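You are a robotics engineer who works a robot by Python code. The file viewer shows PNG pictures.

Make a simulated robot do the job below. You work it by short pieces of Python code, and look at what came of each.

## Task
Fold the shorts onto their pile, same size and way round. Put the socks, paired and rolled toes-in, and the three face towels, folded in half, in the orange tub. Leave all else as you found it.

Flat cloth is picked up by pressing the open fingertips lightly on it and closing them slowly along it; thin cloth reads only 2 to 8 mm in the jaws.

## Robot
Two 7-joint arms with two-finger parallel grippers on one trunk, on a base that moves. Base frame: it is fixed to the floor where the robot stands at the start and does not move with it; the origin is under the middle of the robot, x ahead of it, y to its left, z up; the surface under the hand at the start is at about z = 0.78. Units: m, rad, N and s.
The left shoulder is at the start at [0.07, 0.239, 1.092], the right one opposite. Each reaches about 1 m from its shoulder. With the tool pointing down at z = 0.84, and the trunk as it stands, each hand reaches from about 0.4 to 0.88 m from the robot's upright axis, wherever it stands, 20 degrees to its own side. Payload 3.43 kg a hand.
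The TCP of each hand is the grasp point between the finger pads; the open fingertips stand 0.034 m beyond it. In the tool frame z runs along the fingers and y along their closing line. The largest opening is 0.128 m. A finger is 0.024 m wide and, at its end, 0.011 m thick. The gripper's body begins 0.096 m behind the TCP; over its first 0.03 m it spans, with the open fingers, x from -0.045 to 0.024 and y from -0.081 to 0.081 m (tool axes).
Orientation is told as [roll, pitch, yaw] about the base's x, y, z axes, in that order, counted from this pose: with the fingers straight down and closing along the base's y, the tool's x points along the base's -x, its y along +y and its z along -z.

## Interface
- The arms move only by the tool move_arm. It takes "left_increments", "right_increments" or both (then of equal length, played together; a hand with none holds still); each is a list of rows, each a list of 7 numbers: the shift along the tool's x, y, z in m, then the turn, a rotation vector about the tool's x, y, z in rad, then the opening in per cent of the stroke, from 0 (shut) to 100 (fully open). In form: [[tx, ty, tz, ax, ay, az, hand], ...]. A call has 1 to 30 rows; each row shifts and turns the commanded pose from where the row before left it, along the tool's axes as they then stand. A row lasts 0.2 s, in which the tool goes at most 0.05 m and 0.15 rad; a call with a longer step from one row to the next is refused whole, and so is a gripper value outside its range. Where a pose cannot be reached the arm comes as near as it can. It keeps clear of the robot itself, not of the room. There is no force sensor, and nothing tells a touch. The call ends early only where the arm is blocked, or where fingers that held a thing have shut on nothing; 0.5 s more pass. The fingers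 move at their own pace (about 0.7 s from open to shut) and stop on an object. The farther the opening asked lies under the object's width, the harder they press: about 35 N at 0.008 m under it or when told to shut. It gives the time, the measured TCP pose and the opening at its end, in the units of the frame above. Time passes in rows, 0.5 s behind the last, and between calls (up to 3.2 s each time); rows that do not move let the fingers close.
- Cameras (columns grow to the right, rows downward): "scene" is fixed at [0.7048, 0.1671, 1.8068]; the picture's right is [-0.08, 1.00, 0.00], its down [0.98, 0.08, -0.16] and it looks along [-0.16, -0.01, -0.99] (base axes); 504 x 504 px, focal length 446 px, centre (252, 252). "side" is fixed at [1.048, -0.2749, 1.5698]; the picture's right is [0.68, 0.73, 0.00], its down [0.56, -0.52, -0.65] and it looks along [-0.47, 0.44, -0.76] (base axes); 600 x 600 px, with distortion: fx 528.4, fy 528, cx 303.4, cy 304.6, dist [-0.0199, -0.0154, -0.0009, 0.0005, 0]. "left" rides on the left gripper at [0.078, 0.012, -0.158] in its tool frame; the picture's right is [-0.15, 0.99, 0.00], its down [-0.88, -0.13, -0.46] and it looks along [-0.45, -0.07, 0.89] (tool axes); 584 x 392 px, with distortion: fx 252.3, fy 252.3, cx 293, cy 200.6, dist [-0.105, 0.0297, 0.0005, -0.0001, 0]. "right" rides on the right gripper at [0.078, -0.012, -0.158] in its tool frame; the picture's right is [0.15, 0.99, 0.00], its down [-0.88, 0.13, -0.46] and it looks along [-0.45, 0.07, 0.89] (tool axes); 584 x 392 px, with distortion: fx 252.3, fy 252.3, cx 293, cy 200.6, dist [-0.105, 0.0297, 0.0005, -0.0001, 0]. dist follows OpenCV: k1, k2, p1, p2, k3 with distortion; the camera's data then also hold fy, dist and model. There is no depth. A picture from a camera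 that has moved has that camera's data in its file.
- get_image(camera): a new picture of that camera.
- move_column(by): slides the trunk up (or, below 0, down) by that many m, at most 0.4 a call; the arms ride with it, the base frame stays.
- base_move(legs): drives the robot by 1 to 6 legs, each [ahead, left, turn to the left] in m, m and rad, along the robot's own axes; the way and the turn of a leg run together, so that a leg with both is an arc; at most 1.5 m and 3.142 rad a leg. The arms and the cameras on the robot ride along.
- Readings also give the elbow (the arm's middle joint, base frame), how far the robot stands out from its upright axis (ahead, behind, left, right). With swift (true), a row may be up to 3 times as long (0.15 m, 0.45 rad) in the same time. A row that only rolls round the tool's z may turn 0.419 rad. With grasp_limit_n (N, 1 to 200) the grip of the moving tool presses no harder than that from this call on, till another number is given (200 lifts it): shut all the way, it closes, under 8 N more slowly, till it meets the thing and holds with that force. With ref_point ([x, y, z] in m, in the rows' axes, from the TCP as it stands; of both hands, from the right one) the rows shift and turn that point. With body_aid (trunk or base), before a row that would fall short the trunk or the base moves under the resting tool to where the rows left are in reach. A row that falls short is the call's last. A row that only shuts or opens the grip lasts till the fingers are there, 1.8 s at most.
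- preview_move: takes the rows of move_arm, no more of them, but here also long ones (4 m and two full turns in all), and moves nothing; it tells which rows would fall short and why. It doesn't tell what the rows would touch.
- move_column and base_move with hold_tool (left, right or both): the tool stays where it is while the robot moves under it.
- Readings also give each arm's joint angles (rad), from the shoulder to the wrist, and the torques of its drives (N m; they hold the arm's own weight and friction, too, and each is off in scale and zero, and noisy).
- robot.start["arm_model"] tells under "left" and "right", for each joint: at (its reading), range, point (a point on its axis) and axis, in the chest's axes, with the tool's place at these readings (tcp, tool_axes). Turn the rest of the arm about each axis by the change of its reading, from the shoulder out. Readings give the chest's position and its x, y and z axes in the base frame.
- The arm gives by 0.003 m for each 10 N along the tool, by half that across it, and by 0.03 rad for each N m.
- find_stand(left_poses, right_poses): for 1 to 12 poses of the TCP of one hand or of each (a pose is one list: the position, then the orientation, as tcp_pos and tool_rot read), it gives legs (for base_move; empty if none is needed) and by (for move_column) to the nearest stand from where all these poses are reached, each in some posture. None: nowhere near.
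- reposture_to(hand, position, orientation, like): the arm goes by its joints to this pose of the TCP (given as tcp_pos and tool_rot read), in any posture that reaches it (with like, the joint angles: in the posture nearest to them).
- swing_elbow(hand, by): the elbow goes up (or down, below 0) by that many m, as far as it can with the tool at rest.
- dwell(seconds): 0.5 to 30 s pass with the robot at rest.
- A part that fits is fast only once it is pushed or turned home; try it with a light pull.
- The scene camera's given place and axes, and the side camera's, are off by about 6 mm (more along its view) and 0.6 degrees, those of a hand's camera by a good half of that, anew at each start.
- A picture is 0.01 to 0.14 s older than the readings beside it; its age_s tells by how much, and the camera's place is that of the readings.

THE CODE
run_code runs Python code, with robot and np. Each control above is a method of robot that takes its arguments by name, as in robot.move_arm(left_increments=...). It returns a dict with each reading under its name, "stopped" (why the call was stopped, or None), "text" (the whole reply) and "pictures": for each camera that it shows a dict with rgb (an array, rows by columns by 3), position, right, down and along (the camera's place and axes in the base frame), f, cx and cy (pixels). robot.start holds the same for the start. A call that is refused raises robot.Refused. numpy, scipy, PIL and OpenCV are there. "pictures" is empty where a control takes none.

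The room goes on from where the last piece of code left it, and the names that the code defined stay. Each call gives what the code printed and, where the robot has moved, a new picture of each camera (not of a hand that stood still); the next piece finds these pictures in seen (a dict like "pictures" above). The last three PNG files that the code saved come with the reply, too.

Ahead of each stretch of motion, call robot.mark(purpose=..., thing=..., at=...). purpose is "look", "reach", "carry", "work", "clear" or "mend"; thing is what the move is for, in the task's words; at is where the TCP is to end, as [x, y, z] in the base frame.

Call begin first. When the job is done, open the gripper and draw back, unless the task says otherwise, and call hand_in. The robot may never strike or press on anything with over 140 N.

Request:
begin()

```text
The code runs in /workdir/runs/start0.
time: 0.0
left_tcp_pos: [0.4295, 0.4414, 1.0003]
left_tool_rot: [0.0, 0.002, 0.0]
left_gripper_width: 0.1281
left_joint angles: [2.428, 1.332, -2.112, 2.136, 1.885, -1.721, 0.775]
left_joint torques: [10.44, -13.15, 8.95, -2.72, -0.04, -0.09, -0.03]
left_elbow: [0.167, 0.649, 1.178]
right_tcp_pos: [0.5649, 0.0148, 1.0322]
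right_tool_rot: [-0.003, 0.004, 0.0]
right_gripper_width: 0.1281
right_joint angles: [1.885, 0.241, -1.52, 1.613, -1.26, 1.681, -1.745]
right_joint torques: [24.29, 2.26, 6.69, -2.34, -0.06, -0.3, 0.21]
right_elbow: [0.473, -0.31, 1.224]
trunk travel left (down, up): [-0.572, 0.368]
robot x, y, heading: [-0.0045, -0.0021, -0.003]
stands out: [0.61, 0.3, 0.73, 0.37]
chest position: [0.0039, 0.0019, 1.0915]
chest axes: [[1.0, 0.0, -0.0036], [0.0, 1.0, -0.0018], [0.0036, 0.0018, 1.0]]
at 0 s; pictures: scene, right, left, side
```

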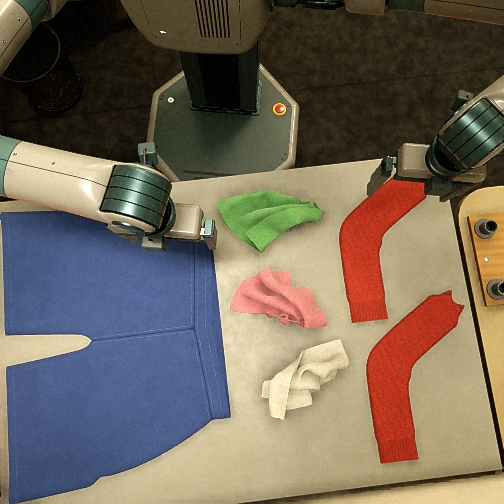

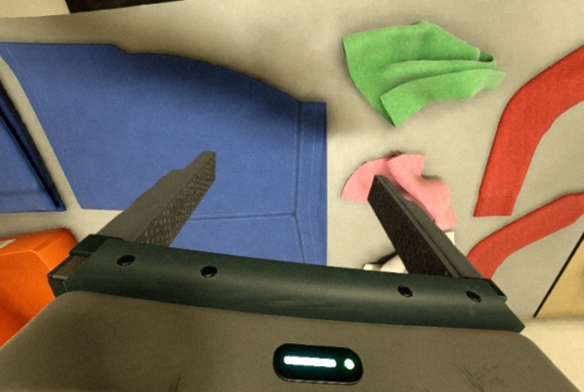

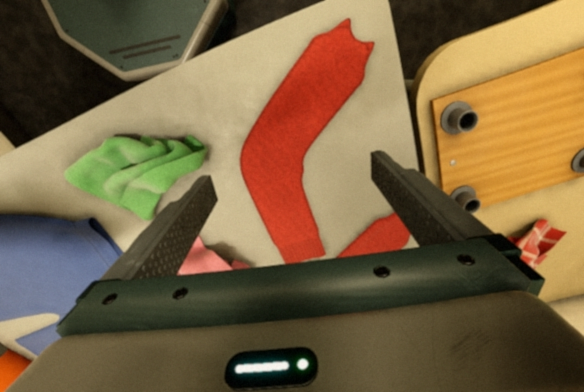

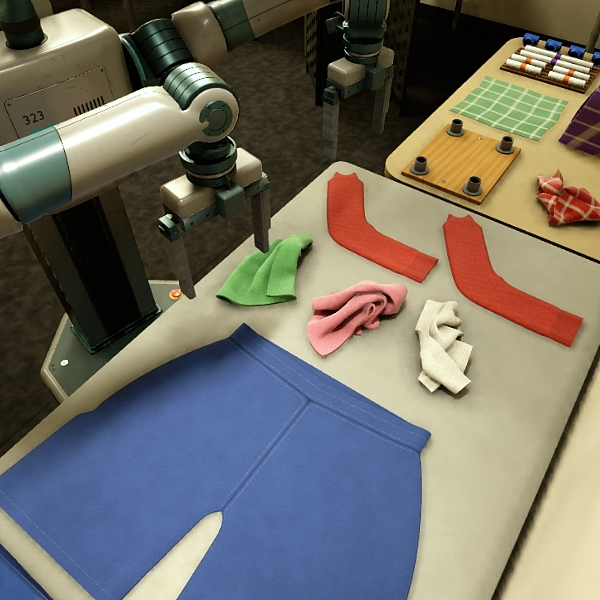

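```python
import os, json
from PIL import Image
import cv2
print(os.getcwd())
print(robot.start.keys())
for k,v in robot.start['pictures'].items():
    print(k,{a:(b if a!='rgb' else b.shape) for a,b in v.items()})
print(robot.start['arm_model'])
print([m for m in dir(robot) if not m.startswith('_')])
for k in ['scene','side','right']:
    im=Image.fromarray(robot.start['pictures'][k]['rgb'])
    im.resize((im.width*2,im.height*2),Image.LANCZOS).save(f'{k}_big.png')
```

```text
/workdir/runs/start0
dict_keys(['stopped', 'text', 'time', 'left_tcp_pos', 'left_tool_rot', 'left_gripper_width', 'left_joint angles', 'left_joint torques', 'left_elbow', 'right_tcp_pos', 'right_tool_rot', 'right_gripper_width', 'right_joint angles', 'right_joint torques', 'right_elbow', 'trunk travel left (down, up)', 'robot x, y, heading', 'stands out', 'chest position', 'chest axes', 'pictures', 'arm_model'])
scene {'position': array([0.7048, 0.1671, 1.8068]), 'right': array([-0.0802,  0.9968,  0.    ]), 'down': array([ 0.9843,  0.0792, -0.1574]), 'along': array([-0.1569, -0.0126, -0.9875]), 'f': 446.5, 'cx': 252.0, 'cy': 252.0, 'age_s': 0.019, 'rgb': (504, 504, 3)}
right {'position': array([0.4878, 0.004 , 1.1906]), 'right': array([-0.1458,  0.9893, -0.0022]), 'down': array([0.8821, 0.131 , 0.4525]), 'along': array([ 0.448 ,  0.0641, -0.8917]), 'f': 252.3, 'cx': 293.0, 'cy': 200.6, 'fy': 252.3, 'dist': array([-1.05e-01,  2.97e-02,  5.00e-04, -1.00e-04,  0.00e+00]), 'model': 'radial', 'age_s': 0.047, 'rgb': (392, 584, 3)}
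left {'position': array([0.3525, 0.4527, 1.1592]), 'right': array([ 1.478e-01,  9.890e-01, -5.000e-04]), 'down': array([ 0.881 , -0.1315,  0.4546]), 'along': array([ 0.4496, -0.0676, -0.8907]), 'f': 252.3, 'cx': 293.0, 'cy': 200.6, 'fy': 252.3, 'dist': array([-1.05e-01,  2.97e-02,  5.00e-04, -1.00e-04,  0.00e+00]), 'model': 'radial', 'age_s': 0.031, 'rgb': (392, 584, 3)}
side {'position': array([ 1.048 , -0.2749,  1.5698]), 'right': array([0.6817, 0.7316, 0.    ]), 'down': array([ 0.5566, -0.5186, -0.649 ]), 'along': array([-0.4749,  0.4425, -0.7607]), 'f': 528.4, 'cx': 303.4, 'cy': 304.6, 'fy': 528.0, 'dist': array([-0.0199, -0.0154, -0.0009,  0.0005,  0.    ]), 'model': 'radial', 'age_s': 0.044, 'rgb': (600, 600, 3)}
{'left': {'at': [2.42705, 1.33151, -2.11098, 2.13593, 1.88443, -1.72159, 0.77423], 'range': [[-1.15192, 2.96706], [-0.40143, 2.56563], [-2.56563, 2.56563], [0.03491, 2.51327], [-2.86234, 2.86234], [-2.00713, 2.00713], [-3.00197, 3.00197]], 'point': [[0.0661, 0.1614, 0.0009], [0.0661, 0.2375, 0.001], [0.086, 0.3623, 0.0243], [0.1628, 0.6469, 0.0883], [0.2594, 0.5956, 0.1149], [0.4208, 0.4371, 0.1497], [0.4212, 0.4373, 0.0947]], 'axis': [[0.0, -1.0, -0.0018], [-0.7577, -0.0012, 0.6526], [-0.1546, -0.9712, -0.1813], [0.3238, 0.1235, -0.938], [-0.7054, 0.6922, -0.1523], [-0.6996, -0.7145, -0.0066], [-0.0062, -0.0032, 1.0]], 'slides': [False, False, False, False, False, False, False], 'tcp': [0.4223, 0.4379, -0.0862], 'tool_axes': [[-1.0, 0.0008, -0.0062], [0.0007, 1.0, 0.0032], [0.0062, 0.0032, -1.0]]}, 'right': {'at': [1.88443, 0.24068, -1.52088, 1.61234, -1.2603, 1.68005, -1.74533], 'range': [[-1.15192, 2.96706], [-0.40143, 2.56563], [-2.56563, 2.56563], [0.03491, 2.51327], [-2.86234, 2.86234], [-2.00713, 2.00713], [-3.00197, 3.00197]], 'point': [[0.0661, -0.1652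, 0.0003], [0.0661, -0.2414, 0.0002], [0.1847, -0.2721, 0.039], [0.4683, -0.3121, 0.1338], [0.5172, -0.2131, 0.1557], [0.5566, 0.0109, 0.1811], [0.5568, 0.011, 0.1261]], 'axis': [[0.0, -1.0, -0.0018], [0.3119, 0.0017, -0.9501], [0.9227, -0.2389, 0.3025], [-0.3228, -0.0502, 0.9451], [0.1721, 0.9788, 0.1107], [-0.9848, 0.1736, -0.0039], [0.0042, 0.0009, -1.0]], 'slides': [False, False, False, False, False, False, False], 'tcp': [0.5576, 0.0111, -0.0549], 'tool_axes': [[-1.0, 0.0, -0.0042], [0.0, 1.0, 0.0009], [0.0042, 0.0009, -1.0]]}}
['Refused', 'start']
at 0 s; pictures: scene_big.png, side_big.png, right_big.png
```

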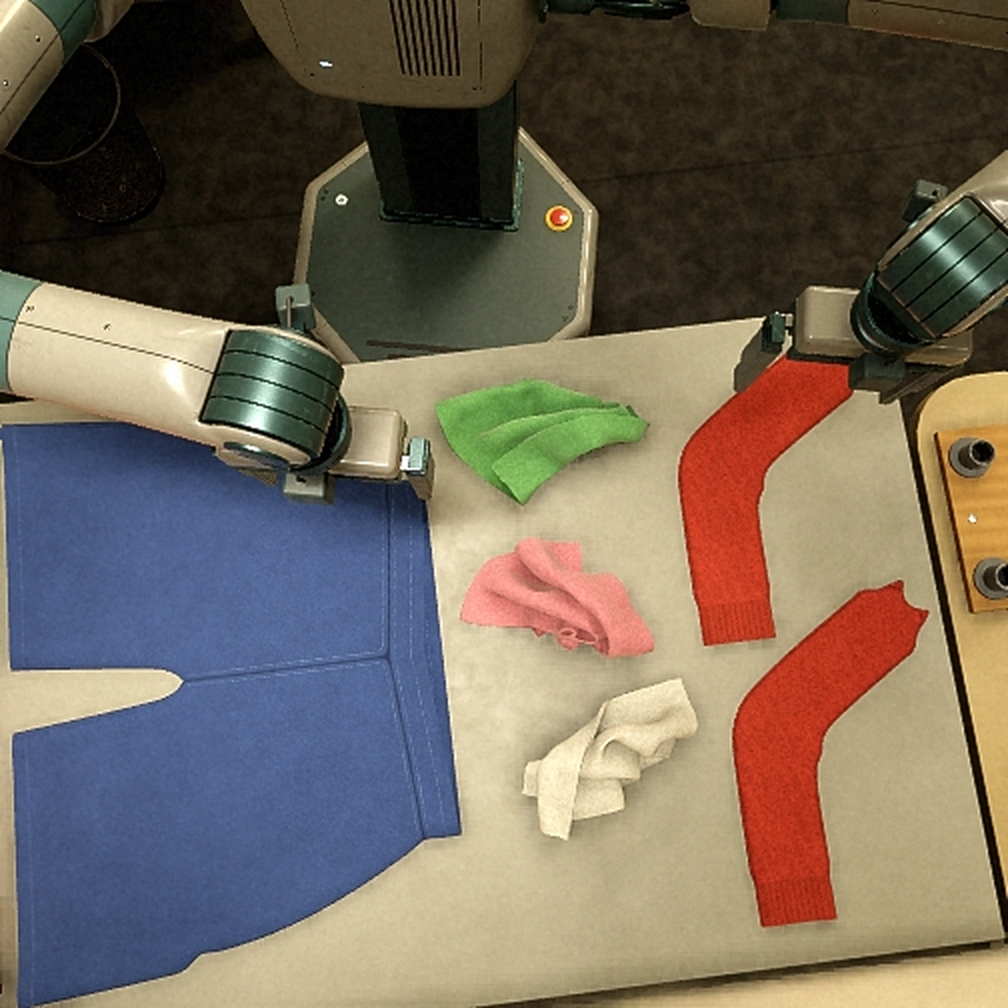

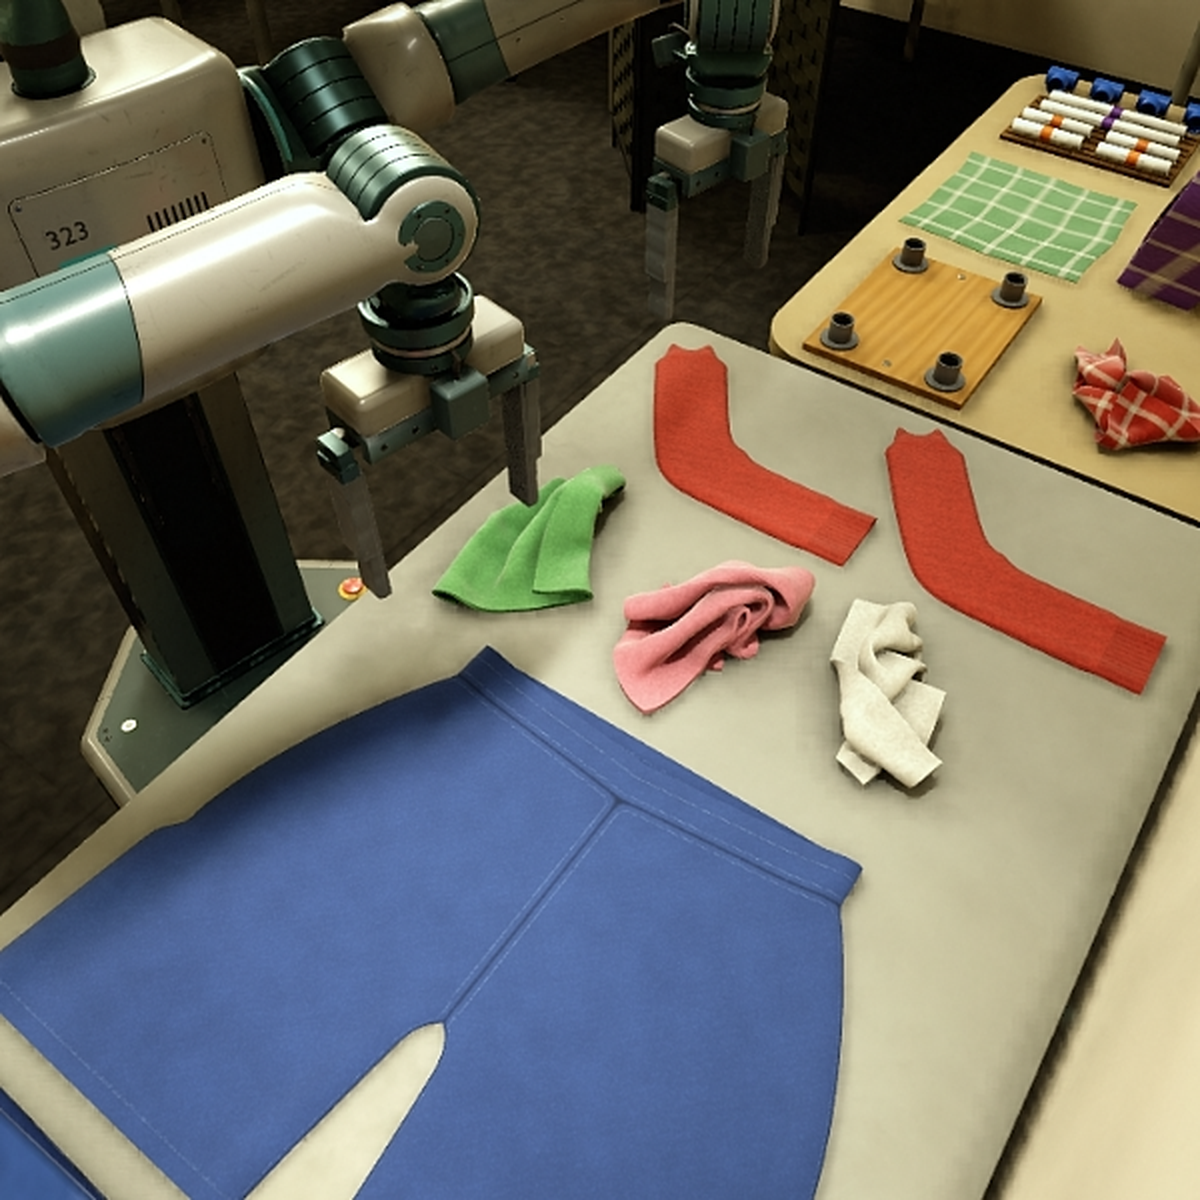

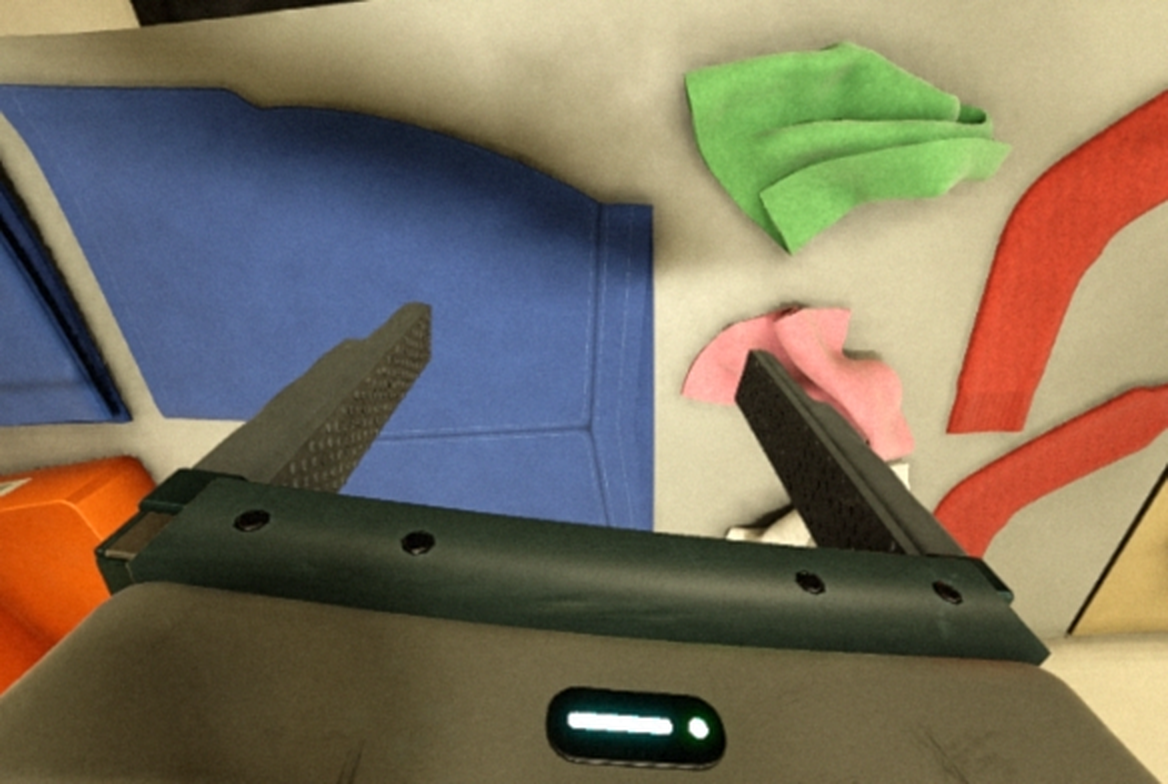

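```python
from scipy.spatial.transform import Rotation as Rot, Slerp
from PIL import ImageDraw
S0=robot.start
def K_of(c):
    return np.array([[c['f'],0,c['cx']],[0,c.get('fy',c['f']),c['cy']],[0,0,1.]])
def Rc_of(c):
    R=np.array([c['right'],c['down'],c['along']],float)
    u,s,vt=np.linalg.svd(R); return u@vt
def proj(c,P):
    P=np.atleast_2d(np.array(P,float))
    Q=(P-c['position'])@Rc_of(c).T
    x=Q[:,0]/Q[:,2]; y=Q[:,1]/Q[:,2]
    d=c.get('dist')
    if d is not None:
        k1,k2,p1,p2,k3=d
        r2=x*x+y*y
        f=1+k1*r2+k2*r2*r2+k3*r2**3
        x,y=x*f+2*p1*x*y+p2*(r2+2*x*x), y*f+p1*(r2+2*y*y)+2*p2*x*y
    uv=np.stack([c['f']*x+c['cx'],c.get('fy',c['f'])*y+c['cy']],1)
    uv[Q[:,2]<=0.01]=-1e4
    return uv
def ray(c,uv):
    uv=np.atleast_2d(np.array(uv,float))
    d=c.get('dist')
    if d is None: d=np.zeros(5)
    n=cv2.undistortPointsIter(uv.reshape(-1,1,2),K_of(c),np.array(d,float),None,None,(cv2.TERM_CRITERIA_COUNT|cv2.TERM_CRITERIA_EPS,100,1e-9)).reshape(-1,2)
    v=np.c_[n,np.ones(len(n))]@Rc_of(c)
    return v/np.linalg.norm(v,axis=1,keepdims=True)
def onz(c,uv,z=0.78):
    v=ray(c,uv); t=(z-c['position'][2])/v[:,2]
    return c['position']+v*t[:,None]
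def tri(obs):
    A=np.zeros((3,3));b=np.zeros(3);L=[]
    for c,uv in obs:
        v=ray(c,uv)[0]; M=np.eye(3)-np.outer(v,v); A+=M; b+=M@c['position']; L.append((M,c['position']))
    p=np.linalg.solve(A,b)
    return p,[round(float(np.linalg.norm(M@(p-o))),4) for M,o in L]
def ortho(c,x0,x1,y0,y1,z=0.78,res=0.001,grid=0.05,name=None,pts=None):
    # rows: x increasing downward; cols: y increasing to the right (like the scene camera)
    xs=np.arange(x0,x1,res); ys=np.arange(y0,y1,res)
    X,Y=np.meshgrid(xs,ys,indexing='ij')
    P=np.c_[X.ravel(),Y.ravel(),np.full(X.size,z)]
    uv=proj(c,P)
    Q=(P-c['position'])@Rc_of(c).T
    bad=(Q[:,0]**2+Q[:,1]**2)>(1.9*Q[:,2])**2
    uv[bad]=-1e4
    uv=uv.reshape(len(xs),len(ys),2).astype(np.float32)
    img=cv2.remap(c['rgb'],uv[...,0],uv[...,1],cv2.INTER_CUBIC)
    if name:
        im=Image.fromarray(img); d=ImageDraw.Draw(im,'RGBA')
        if grid:
            for x in np.arange(np.ceil(x0/grid)*grid,x1,grid):
                r=(x-x0)/res; d.line([(0,r),(im.width,r)],fill=(255,255,0,60)); d.text((2,r),f'{x:.2f}',fill=(255,255,0,255))
            for y in np.arange(np.ceil(y0/grid)*grid,y1,grid):
                r=(y-y0)/res; d.line([(r,0),(r,im.height)],fill=(255,255,0,60)); d.text((r+1,2),f'{y:.2f}',fill=(255,255,0,255))
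        if pts is not None:
            for p in pts:
                r=(p[0]-x0)/res; cc=(p[1]-y0)/res
                d.ellipse([cc-3,r-3,cc+3,r+3],outline=(0,255,255,255))
        im.save(name)
    return img
def crop(c,u0,v0,u1,v1,s,name):
    im=Image.fromarray(c['rgb']).crop((u0,v0,u1,v1)); im.resize((int(im.width*s),int(im.height*s)),Image.BICUBIC).save(name)
P0=S0['pictures']
ortho(P0['scene'],0.25,1.15,-0.55,0.8,name='o_scene.png')
ortho(P0['side'],0.25,1.15,-0.55,0.8,name='o_side.png')
ortho(P0['right'],0.25,1.15,-0.85,0.5,name='o_right.png')
# triangulate table height
for nm,a,b in [('waist far',(460/2,834/2),(861/2,868/2)),('crotch',(184/2,682/2),(442/2,1022/2)),('sock cuff',(703/2,645/2),(843/2,565/2)),('sock2cuff',(762/2,926/2),(1142/2,693/2)),('sock2cuffb',(836/2,918/2),(1166/2,635/2)),('sock2toe',(901/2,581/2),(900/2,428/2))]:
    print(nm,tri([(P0['scene'],np.array(a)-0.25),(P0['side'],np.array(b)-0.25)]))
```

```text
waist far (array([0.90467511, 0.13443253, 0.80544391]), [0.0018, 0.0018])
crotch (array([ 0.77218141, -0.18192369,  0.80183883]), [0.0011, 0.0011])
sock cuff (array([0.68405243, 0.38722033, 0.7972327 ]), [0.0012, 0.0012])
sock2cuff (array([0.97147919, 0.46120118, 0.79967067]), [0.0036, 0.0036])
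sock2cuffb (array([0.95460664, 0.5366247 , 0.80441238]), [0.0051, 0.0051])
sock2toe (array([0.59273434, 0.60797187, 0.79201334]), [0.003, 0.003])
at 0 s; pictures: o_scene.png, o_side.png, o_right.png
```

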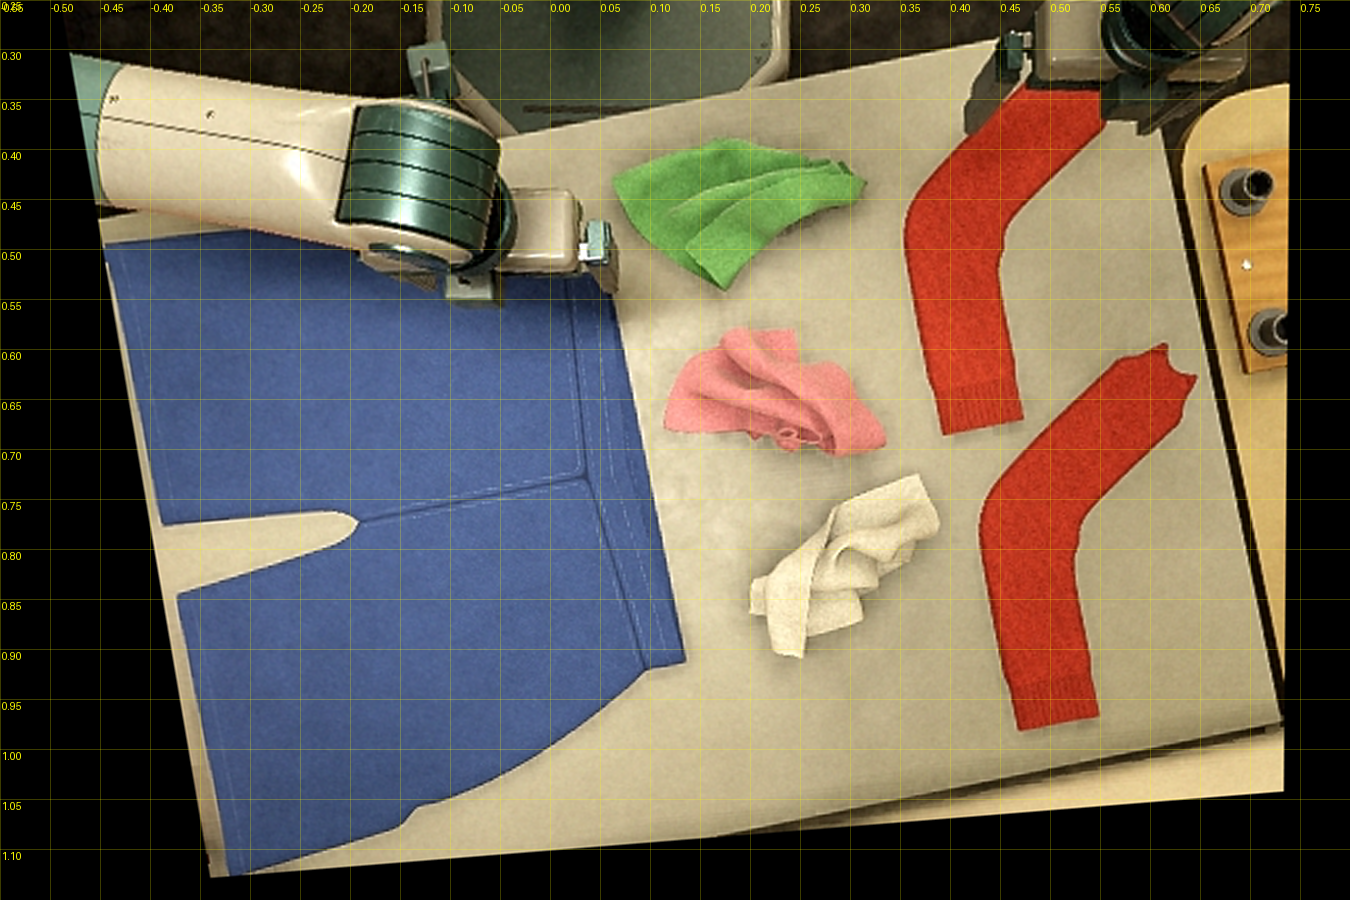

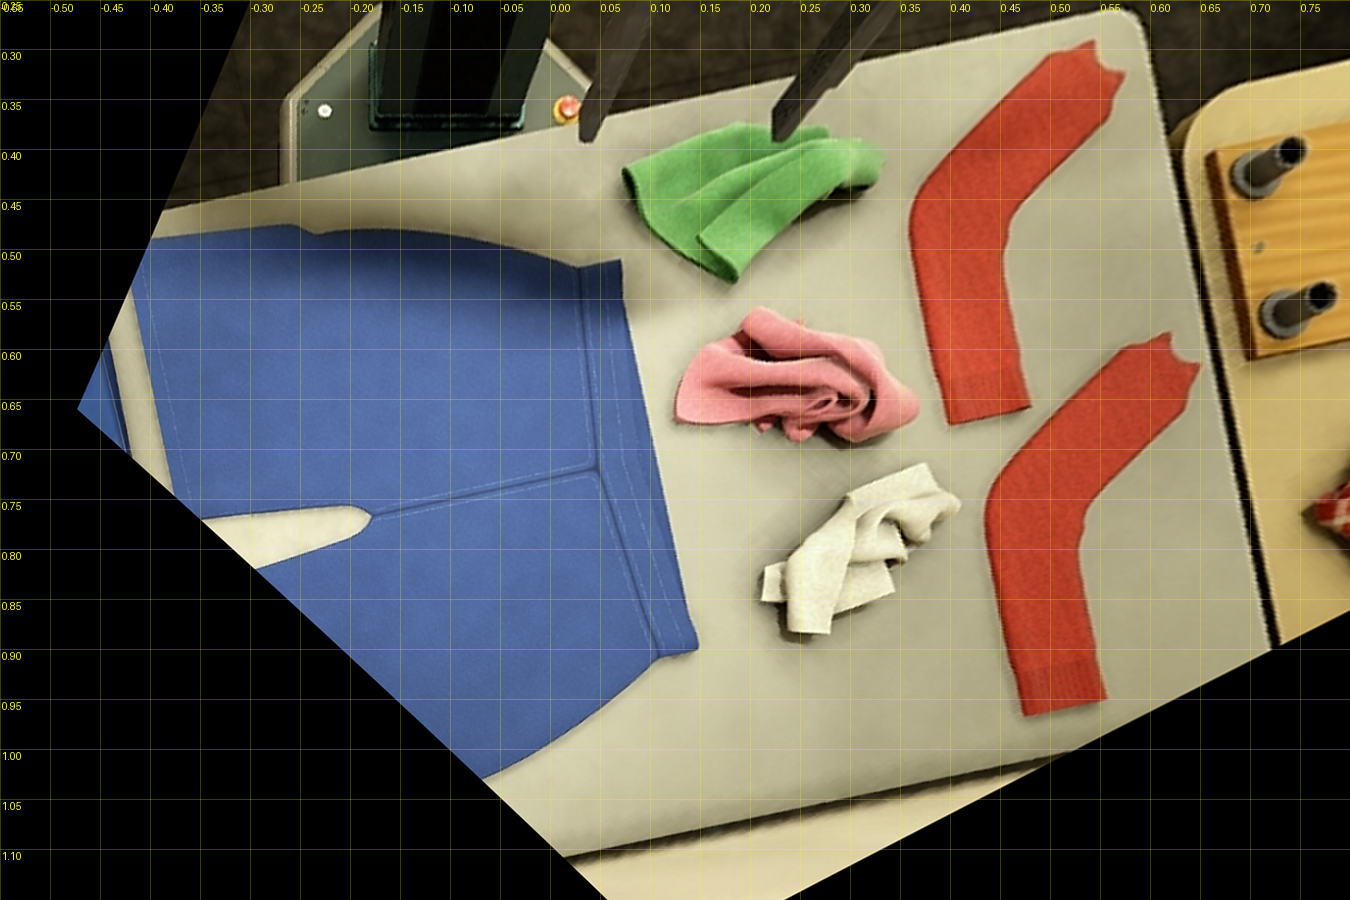

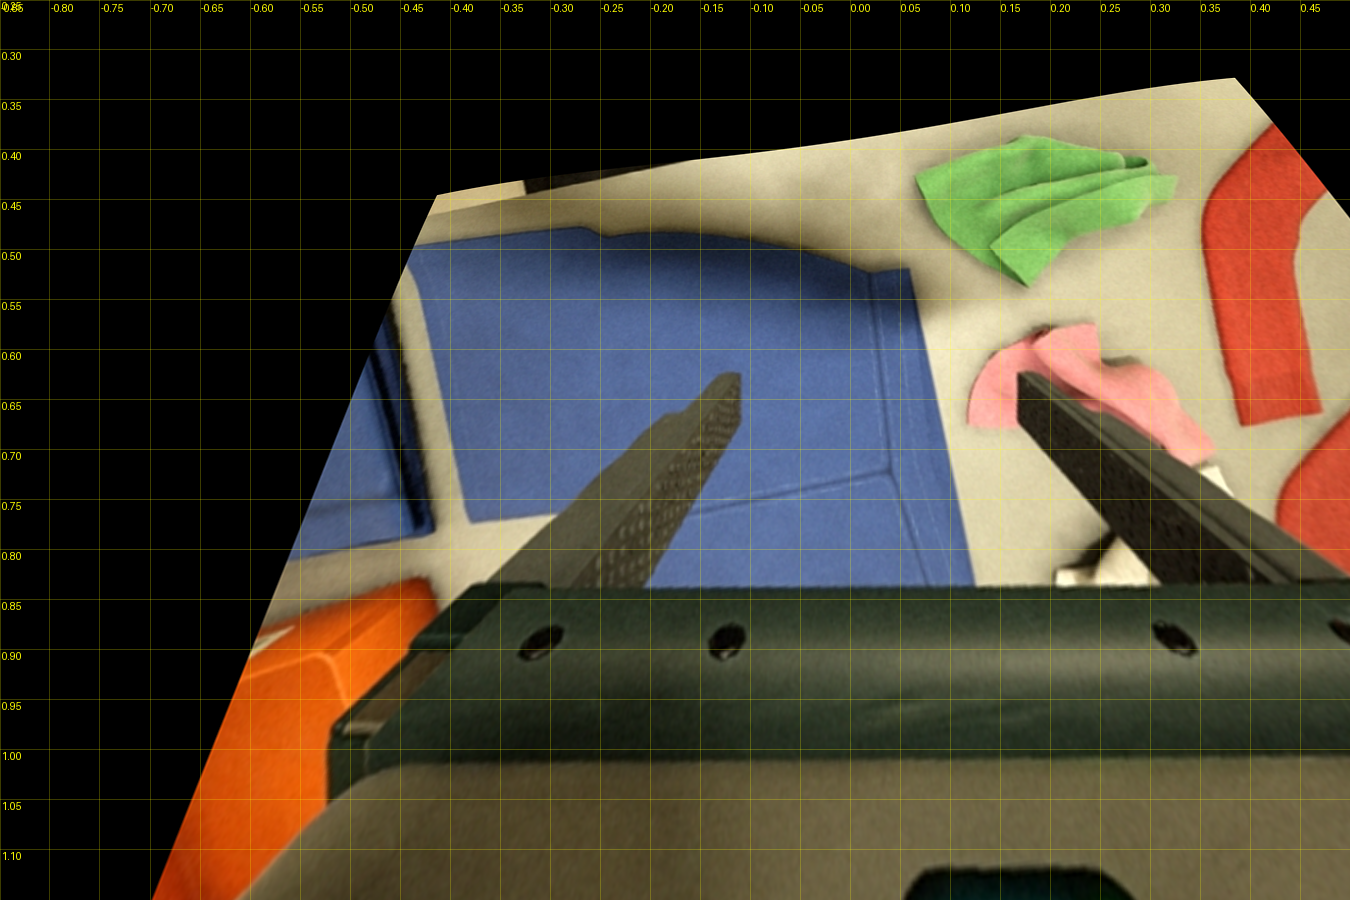

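```python
def bright(c,box,s,name,g=0.45):
    a=(255*(c['rgb']/255.)**g).astype(np.uint8)
    im=Image.fromarray(a).crop(box); im.resize((int(im.width*s),int(im.height*s)),Image.BICUBIC).save(name)
bright(P0['scene'],(0,0,504,240),2.6,'a.png')
bright(P0['side'],(0,0,450,480),2.2,'b.png')
bright(P0['left'],(0,0,584,392),2,'c.png')
print(onz(P0['scene'],[(55,85),(25,50)],0.0),onz(P0['scene'],[(25,50),(60,50)],0.3))
for z in (0.1,0.2,0.3):
    print(z,onz(P0['scene'],[(148,145),(297,105),(295,165),(178,182),(262,64),(185,72)],z).round(3))
print(tri([(P0['scene'],(279,108.5)),(P0['side'],(175,294))]),tri([(P0['scene'],(170.5,99.5)),(P0['side'],(64,362))]))
```

```text
[[-0.24792845 -0.77071943  0.        ]
 [-0.40227644 -0.92764466  0.        ]] [[-0.21845812 -0.74587391  0.3       ]
 [-0.22879675 -0.61739021  0.3       ]]
0.1 [[ 0.033 -0.307  0.1  ]
 [-0.187  0.28   0.1  ]
 [ 0.069  0.288  0.1  ]
 [ 0.177 -0.17   0.1  ]
 [-0.357  0.123  0.1  ]
 [-0.296 -0.191  0.1  ]]
0.2 [[ 0.072 -0.279  0.2  ]
 [-0.135  0.273  0.2  ]
 [ 0.106  0.281  0.2  ]
 [ 0.208 -0.15   0.2  ]
 [-0.295  0.126  0.2  ]
 [-0.237 -0.17   0.2  ]]
0.3 [[ 0.111 -0.251  0.3  ]
 [-0.083  0.267  0.3  ]
 [ 0.144  0.274  0.3  ]
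 [ 0.239 -0.131  0.3  ]
 [-0.233  0.128  0.3  ]
 [-0.178 -0.149  0.3  ]]
(array([-0.07822366,  0.20191662,  0.27579567]), [0.0022, 0.0022]) (array([-0.07703635, -0.19459877,  0.27940629]), [0.001, 0.001])
at 0 s; pictures: a.png, b.png, c.png
```

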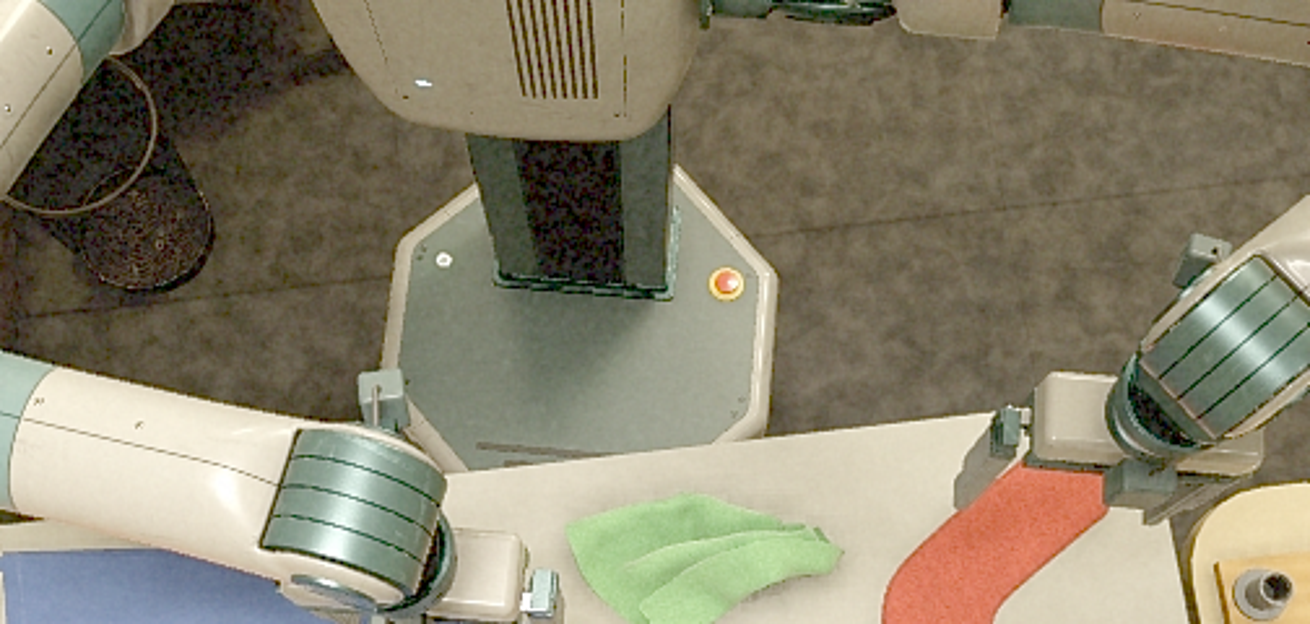

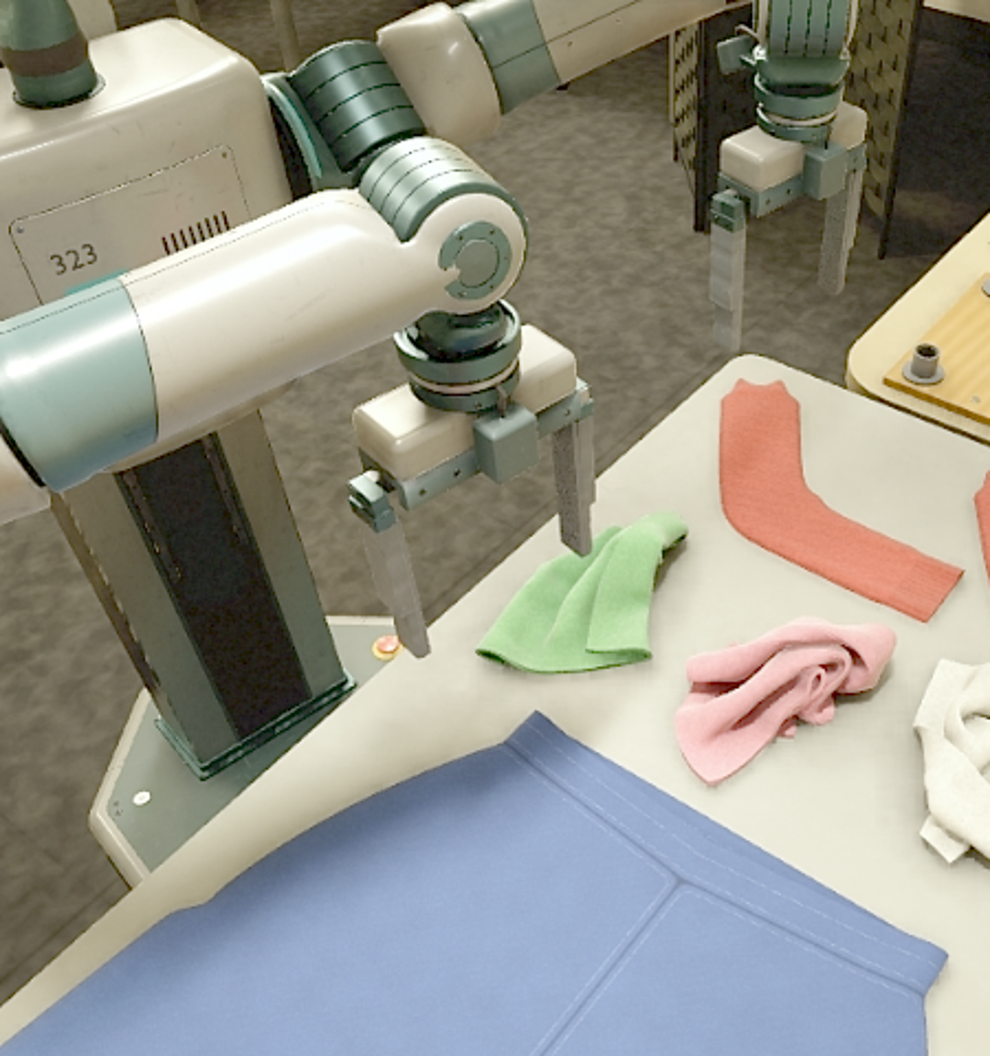

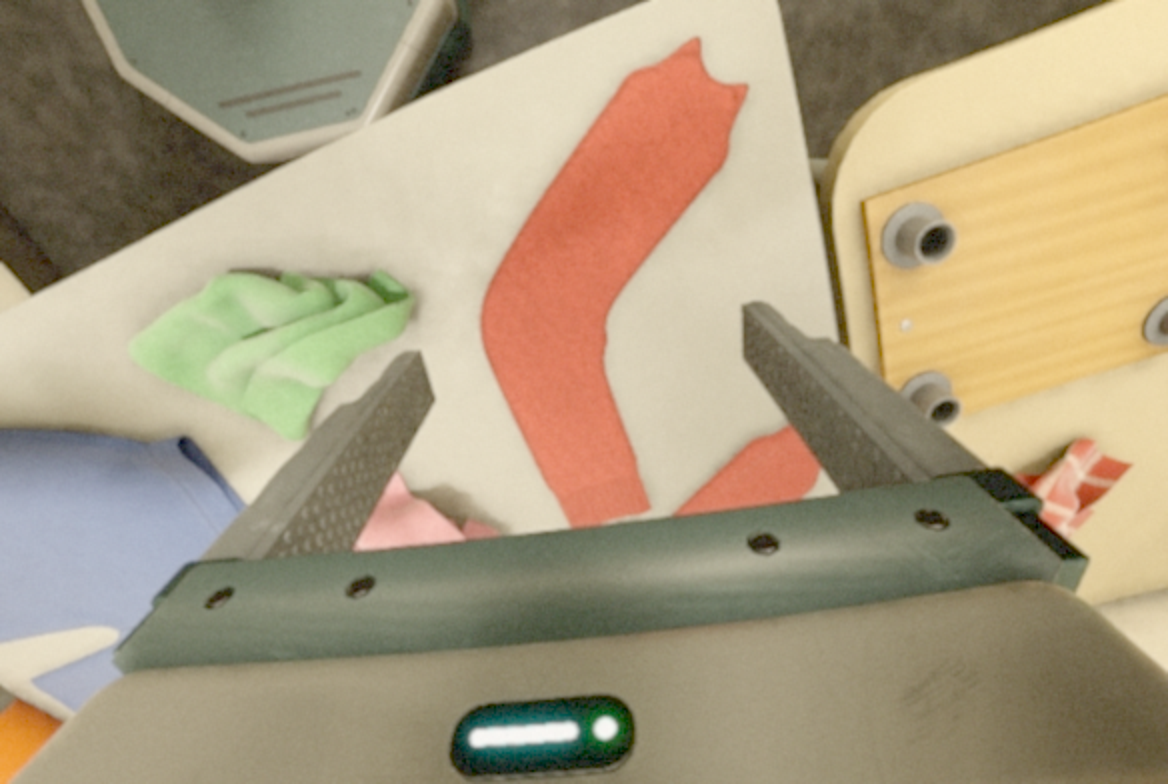

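```python
R0=np.diag([-1.,1,-1])
def Rof(rpy): return Rot.from_euler('xyz',rpy).as_matrix()@R0
def rpy_of(R): return Rot.from_matrix(R@R0.T).as_euler('xyz')
D=np.deg2rad
LAST={'r':S0}
CMD={}
def sync(r,hands=('left','right')):
    for h in hands:
        g=CMD[h]['g'] if h in CMD else 100.
        CMD[h]={'p':np.array(r[h+'_tcp_pos'],float),'R':Rof(r[h+'_tool_rot']),'g':g}
sync(S0)
def show(r):
    print('t',r['time'],'stopped',r['stopped'],'base',r['robot x, y, heading'],'chest z',r['chest position'][2])
    for h in ('left','right'):
        print(' ',h,np.round(r[h+'_tcp_pos'],4),np.round(np.rad2deg(r[h+'_tool_rot']),1),'w',r[h+'_gripper_width'],'cmd err',np.round(np.array(r[h+'_tcp_pos'])-CMD[h]['p'],4),'q',np.round(r[h+'_joint angles'],2),'elb',r[h+'_elbow'])
def rows_from(start,poses):
    p,R=start['p'].copy(),start['R'].copy(); rows=[]
    for (q,Q,g) in poses:
        t=R.T@(np.array(q)-p); a=Rot.from_matrix(R.T@Q).as_rotvec()
        rows.append([*map(float,t),*map(float,a),float(np.clip(g,0,100))]); p,R=np.array(q,float),Q
    return rows
def lin(start,p=None,R=None,g=None,n=None,step=0.045,astep=0.135,ease=False):
    # start: dict or (p,R,g); list of poses
    if isinstance(start,dict): start=(start['p'],start['R'],start['g'])
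    p0,Ra,g0=start
    p=p0 if p is None else np.array(p,float); R=Ra if R is None else R; g=g0 if g is None else g
    rv=Rot.from_matrix(Ra.T@R).as_rotvec()
    if n is None: n=max(1,int(np.ceil(max(np.linalg.norm(p-p0)/step,np.linalg.norm(rv)/astep)*(1.5 if ease else 1))))
    out=[]
    for i in range(1,n+1):
        s=i/n
        if ease: s=3*s*s-2*s**3
        out.append((p0+(p-p0)*s,Ra@Rot.from_rotvec(rv*s).as_matrix(),g0+(g-g0)*s))
    return out
def cur(h): return (CMD[h]['p'].copy(),CMD[h]['R'].copy(),CMD[h]['g'])
def play(left=None,right=None,quiet=False,**kw):
    T={h:list(v) for h,v in (('left',left),('right',right)) if v}
    n=max(len(v) for v in T.values())
    for h in T: T[h]+= [T[h][-1]]*(n-len(T[h]))
    for i in range(0,n,30):
        args={h+'_increments':rows_from(CMD[h],T[h][i:i+30]) for h in T}
        r=robot.move_arm(**args,**kw); LAST['r']=r
        for h in T:
            q,Q,g=T[h][i:i+30][-1]; CMD[h]={'p':np.array(q,float),'R':Q,'g':g}
        if r['stopped']:
            print('STOPPED',r['stopped']); print(r['text']); show(r); sync(r,tuple(T)); return r
    if not quiet: show(r)
    return r
def preview(left=None,right=None):
    T={h:list(v) for h,v in (('left',left),('right',right)) if v}
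    n=max(len(v) for v in T.values())
    for h in T: T[h]+= [T[h][-1]]*(n-len(T[h]))
    r=robot.preview_move(**{h+'_increments':rows_from(CMD[h],T[h]) for h in T})
    print(r['text']); return r
tr=lin(CMD['right'],[0.68,-0.40,1.14],Rof([0,D(-8),D(-65)]))
print(len(tr))
pr=preview(right=tr)
```

```text
10
every row is in reach
at 0 s; pictures: scene, side
```

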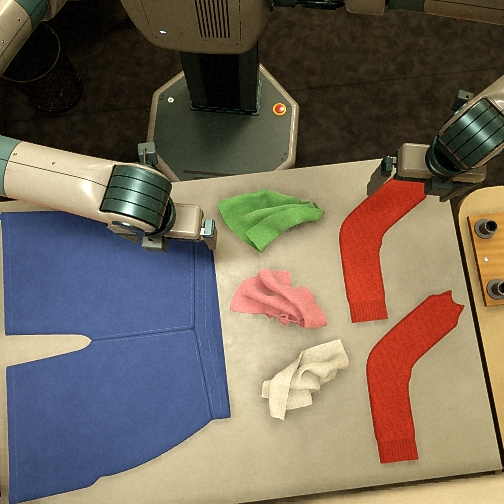

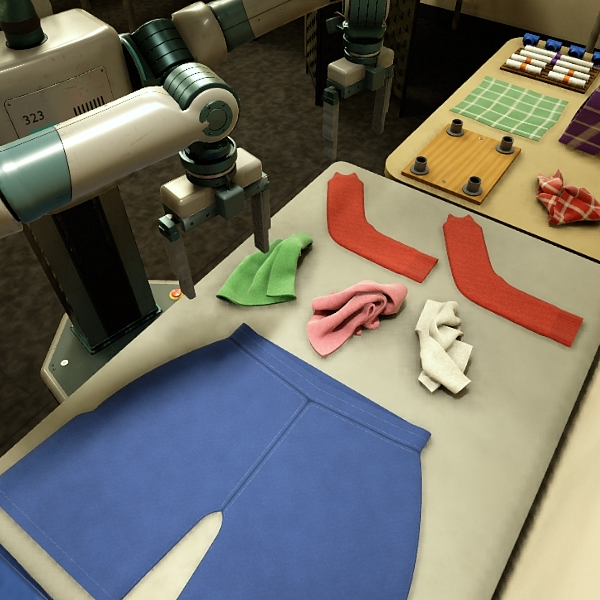

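```python
robot.mark(purpose='look',thing='the pile of shorts and the orange tub',at=[0.68,-0.40,1.14])
r=play(right=tr)
print(r['text'])
P1=r['pictures']
c=P1['right']
crop(c,0,0,584,392,2.2,'a.png')
ortho(c,0.1,1.35,-1.05,-0.1,name='b.png')
```

```text
t 3.4 stopped None base [-0.0045, -0.0021, -0.003] chest z 1.091
  left [0.4297 0.4409 1.0003] [-0.1  0.1  0. ] w 0.1281 cmd err [ 0.0002 -0.0005  0.    ] q [ 2.43  1.33 -2.11  2.13  1.88 -1.72  0.77] elb [0.167, 0.649, 1.177]
  right [ 0.6793 -0.401   1.14  ] [ -0.1  -7.8 -64.9] w 0.1281 cmd err [-0.0007 -0.001   0.    ] q [ 2.15  0.71 -1.84  1.2  -1.35  1.84 -1.56] elb [0.363, -0.495, 1.275]
time: 3.4
left_tcp_pos: [0.4297, 0.4409, 1.0003]
left_tool_rot: [-0.002, 0.002, 0.0]
left_gripper_width: 0.1281
left_joint angles: [2.426, 1.332, -2.112, 2.133, 1.885, -1.723, 0.771]
left_joint torques: [10.48, -13.27, 9.0, -2.9, -0.06, -0.08, -0.03]
left_elbow: [0.167, 0.649, 1.177]
right_tcp_pos: [0.6793, -0.401, 1.14]
right_tool_rot: [-0.002, -0.136, -1.133]
right_gripper_width: 0.1281
right_joint angles: [2.155, 0.71, -1.841, 1.203, -1.346, 1.843, -1.564]
right_joint torques: [23.29, -5.46, 6.29, -2.24, -0.14, -0.26, 0.18]
right_elbow: [0.363, -0.495, 1.275]
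right joints allow a turn about the tool's z of: [4.712, -1.396]
trunk travel left (down, up): [-0.572, 0.368]
robot x, y, heading: [-0.0045, -0.0021, -0.003]
stands out: [0.76, 0.3, 0.73, 0.57]
chest position: [0.0037, 0.0006, 1.091]
chest axes: [[1.0, 0.0, -0.0034], [0.0, 1.0, -0.0006], [0.0034, 0.0006, 1.0]]
Traceback (most recent call last):
  File "code5", line 6, in <module>
    c=P1['right']
      ~~^^^^^^^^^
KeyError: 'right'
at 3 s; pictures: scene, right, side
```

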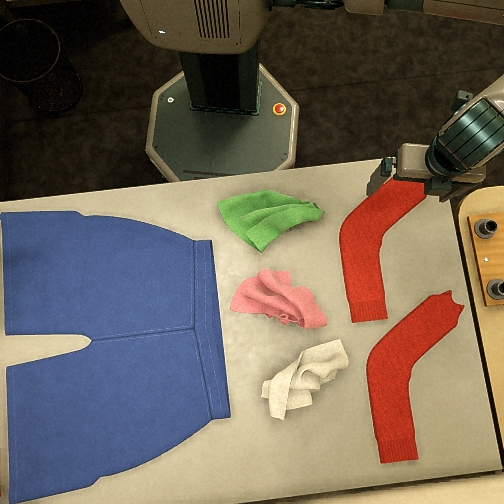

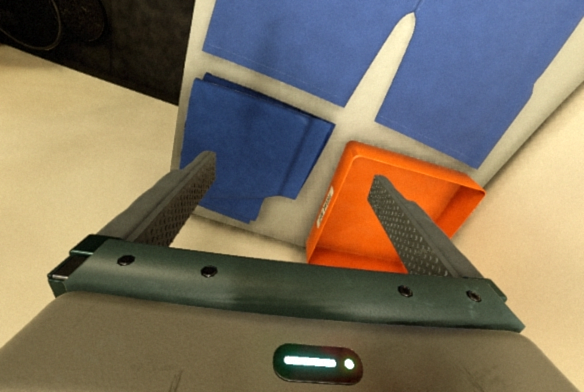

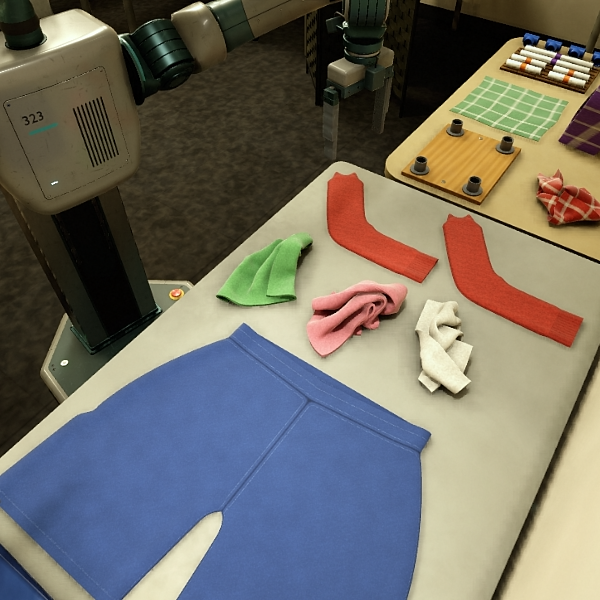

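```python
P1=dict(seen)
c=P1['right']
bright(c,(160,50,360,250),5.5,'a.png',g=0.6)
ortho(c,0.1,1.35,-1.05,-0.1,name='b.png')
ortho(c,0.45,0.9,-0.8,-0.35,z=0.81,res=0.0005,name='c.png')
```

```text
at 3 s; pictures: a.png, b.png, c.png
```

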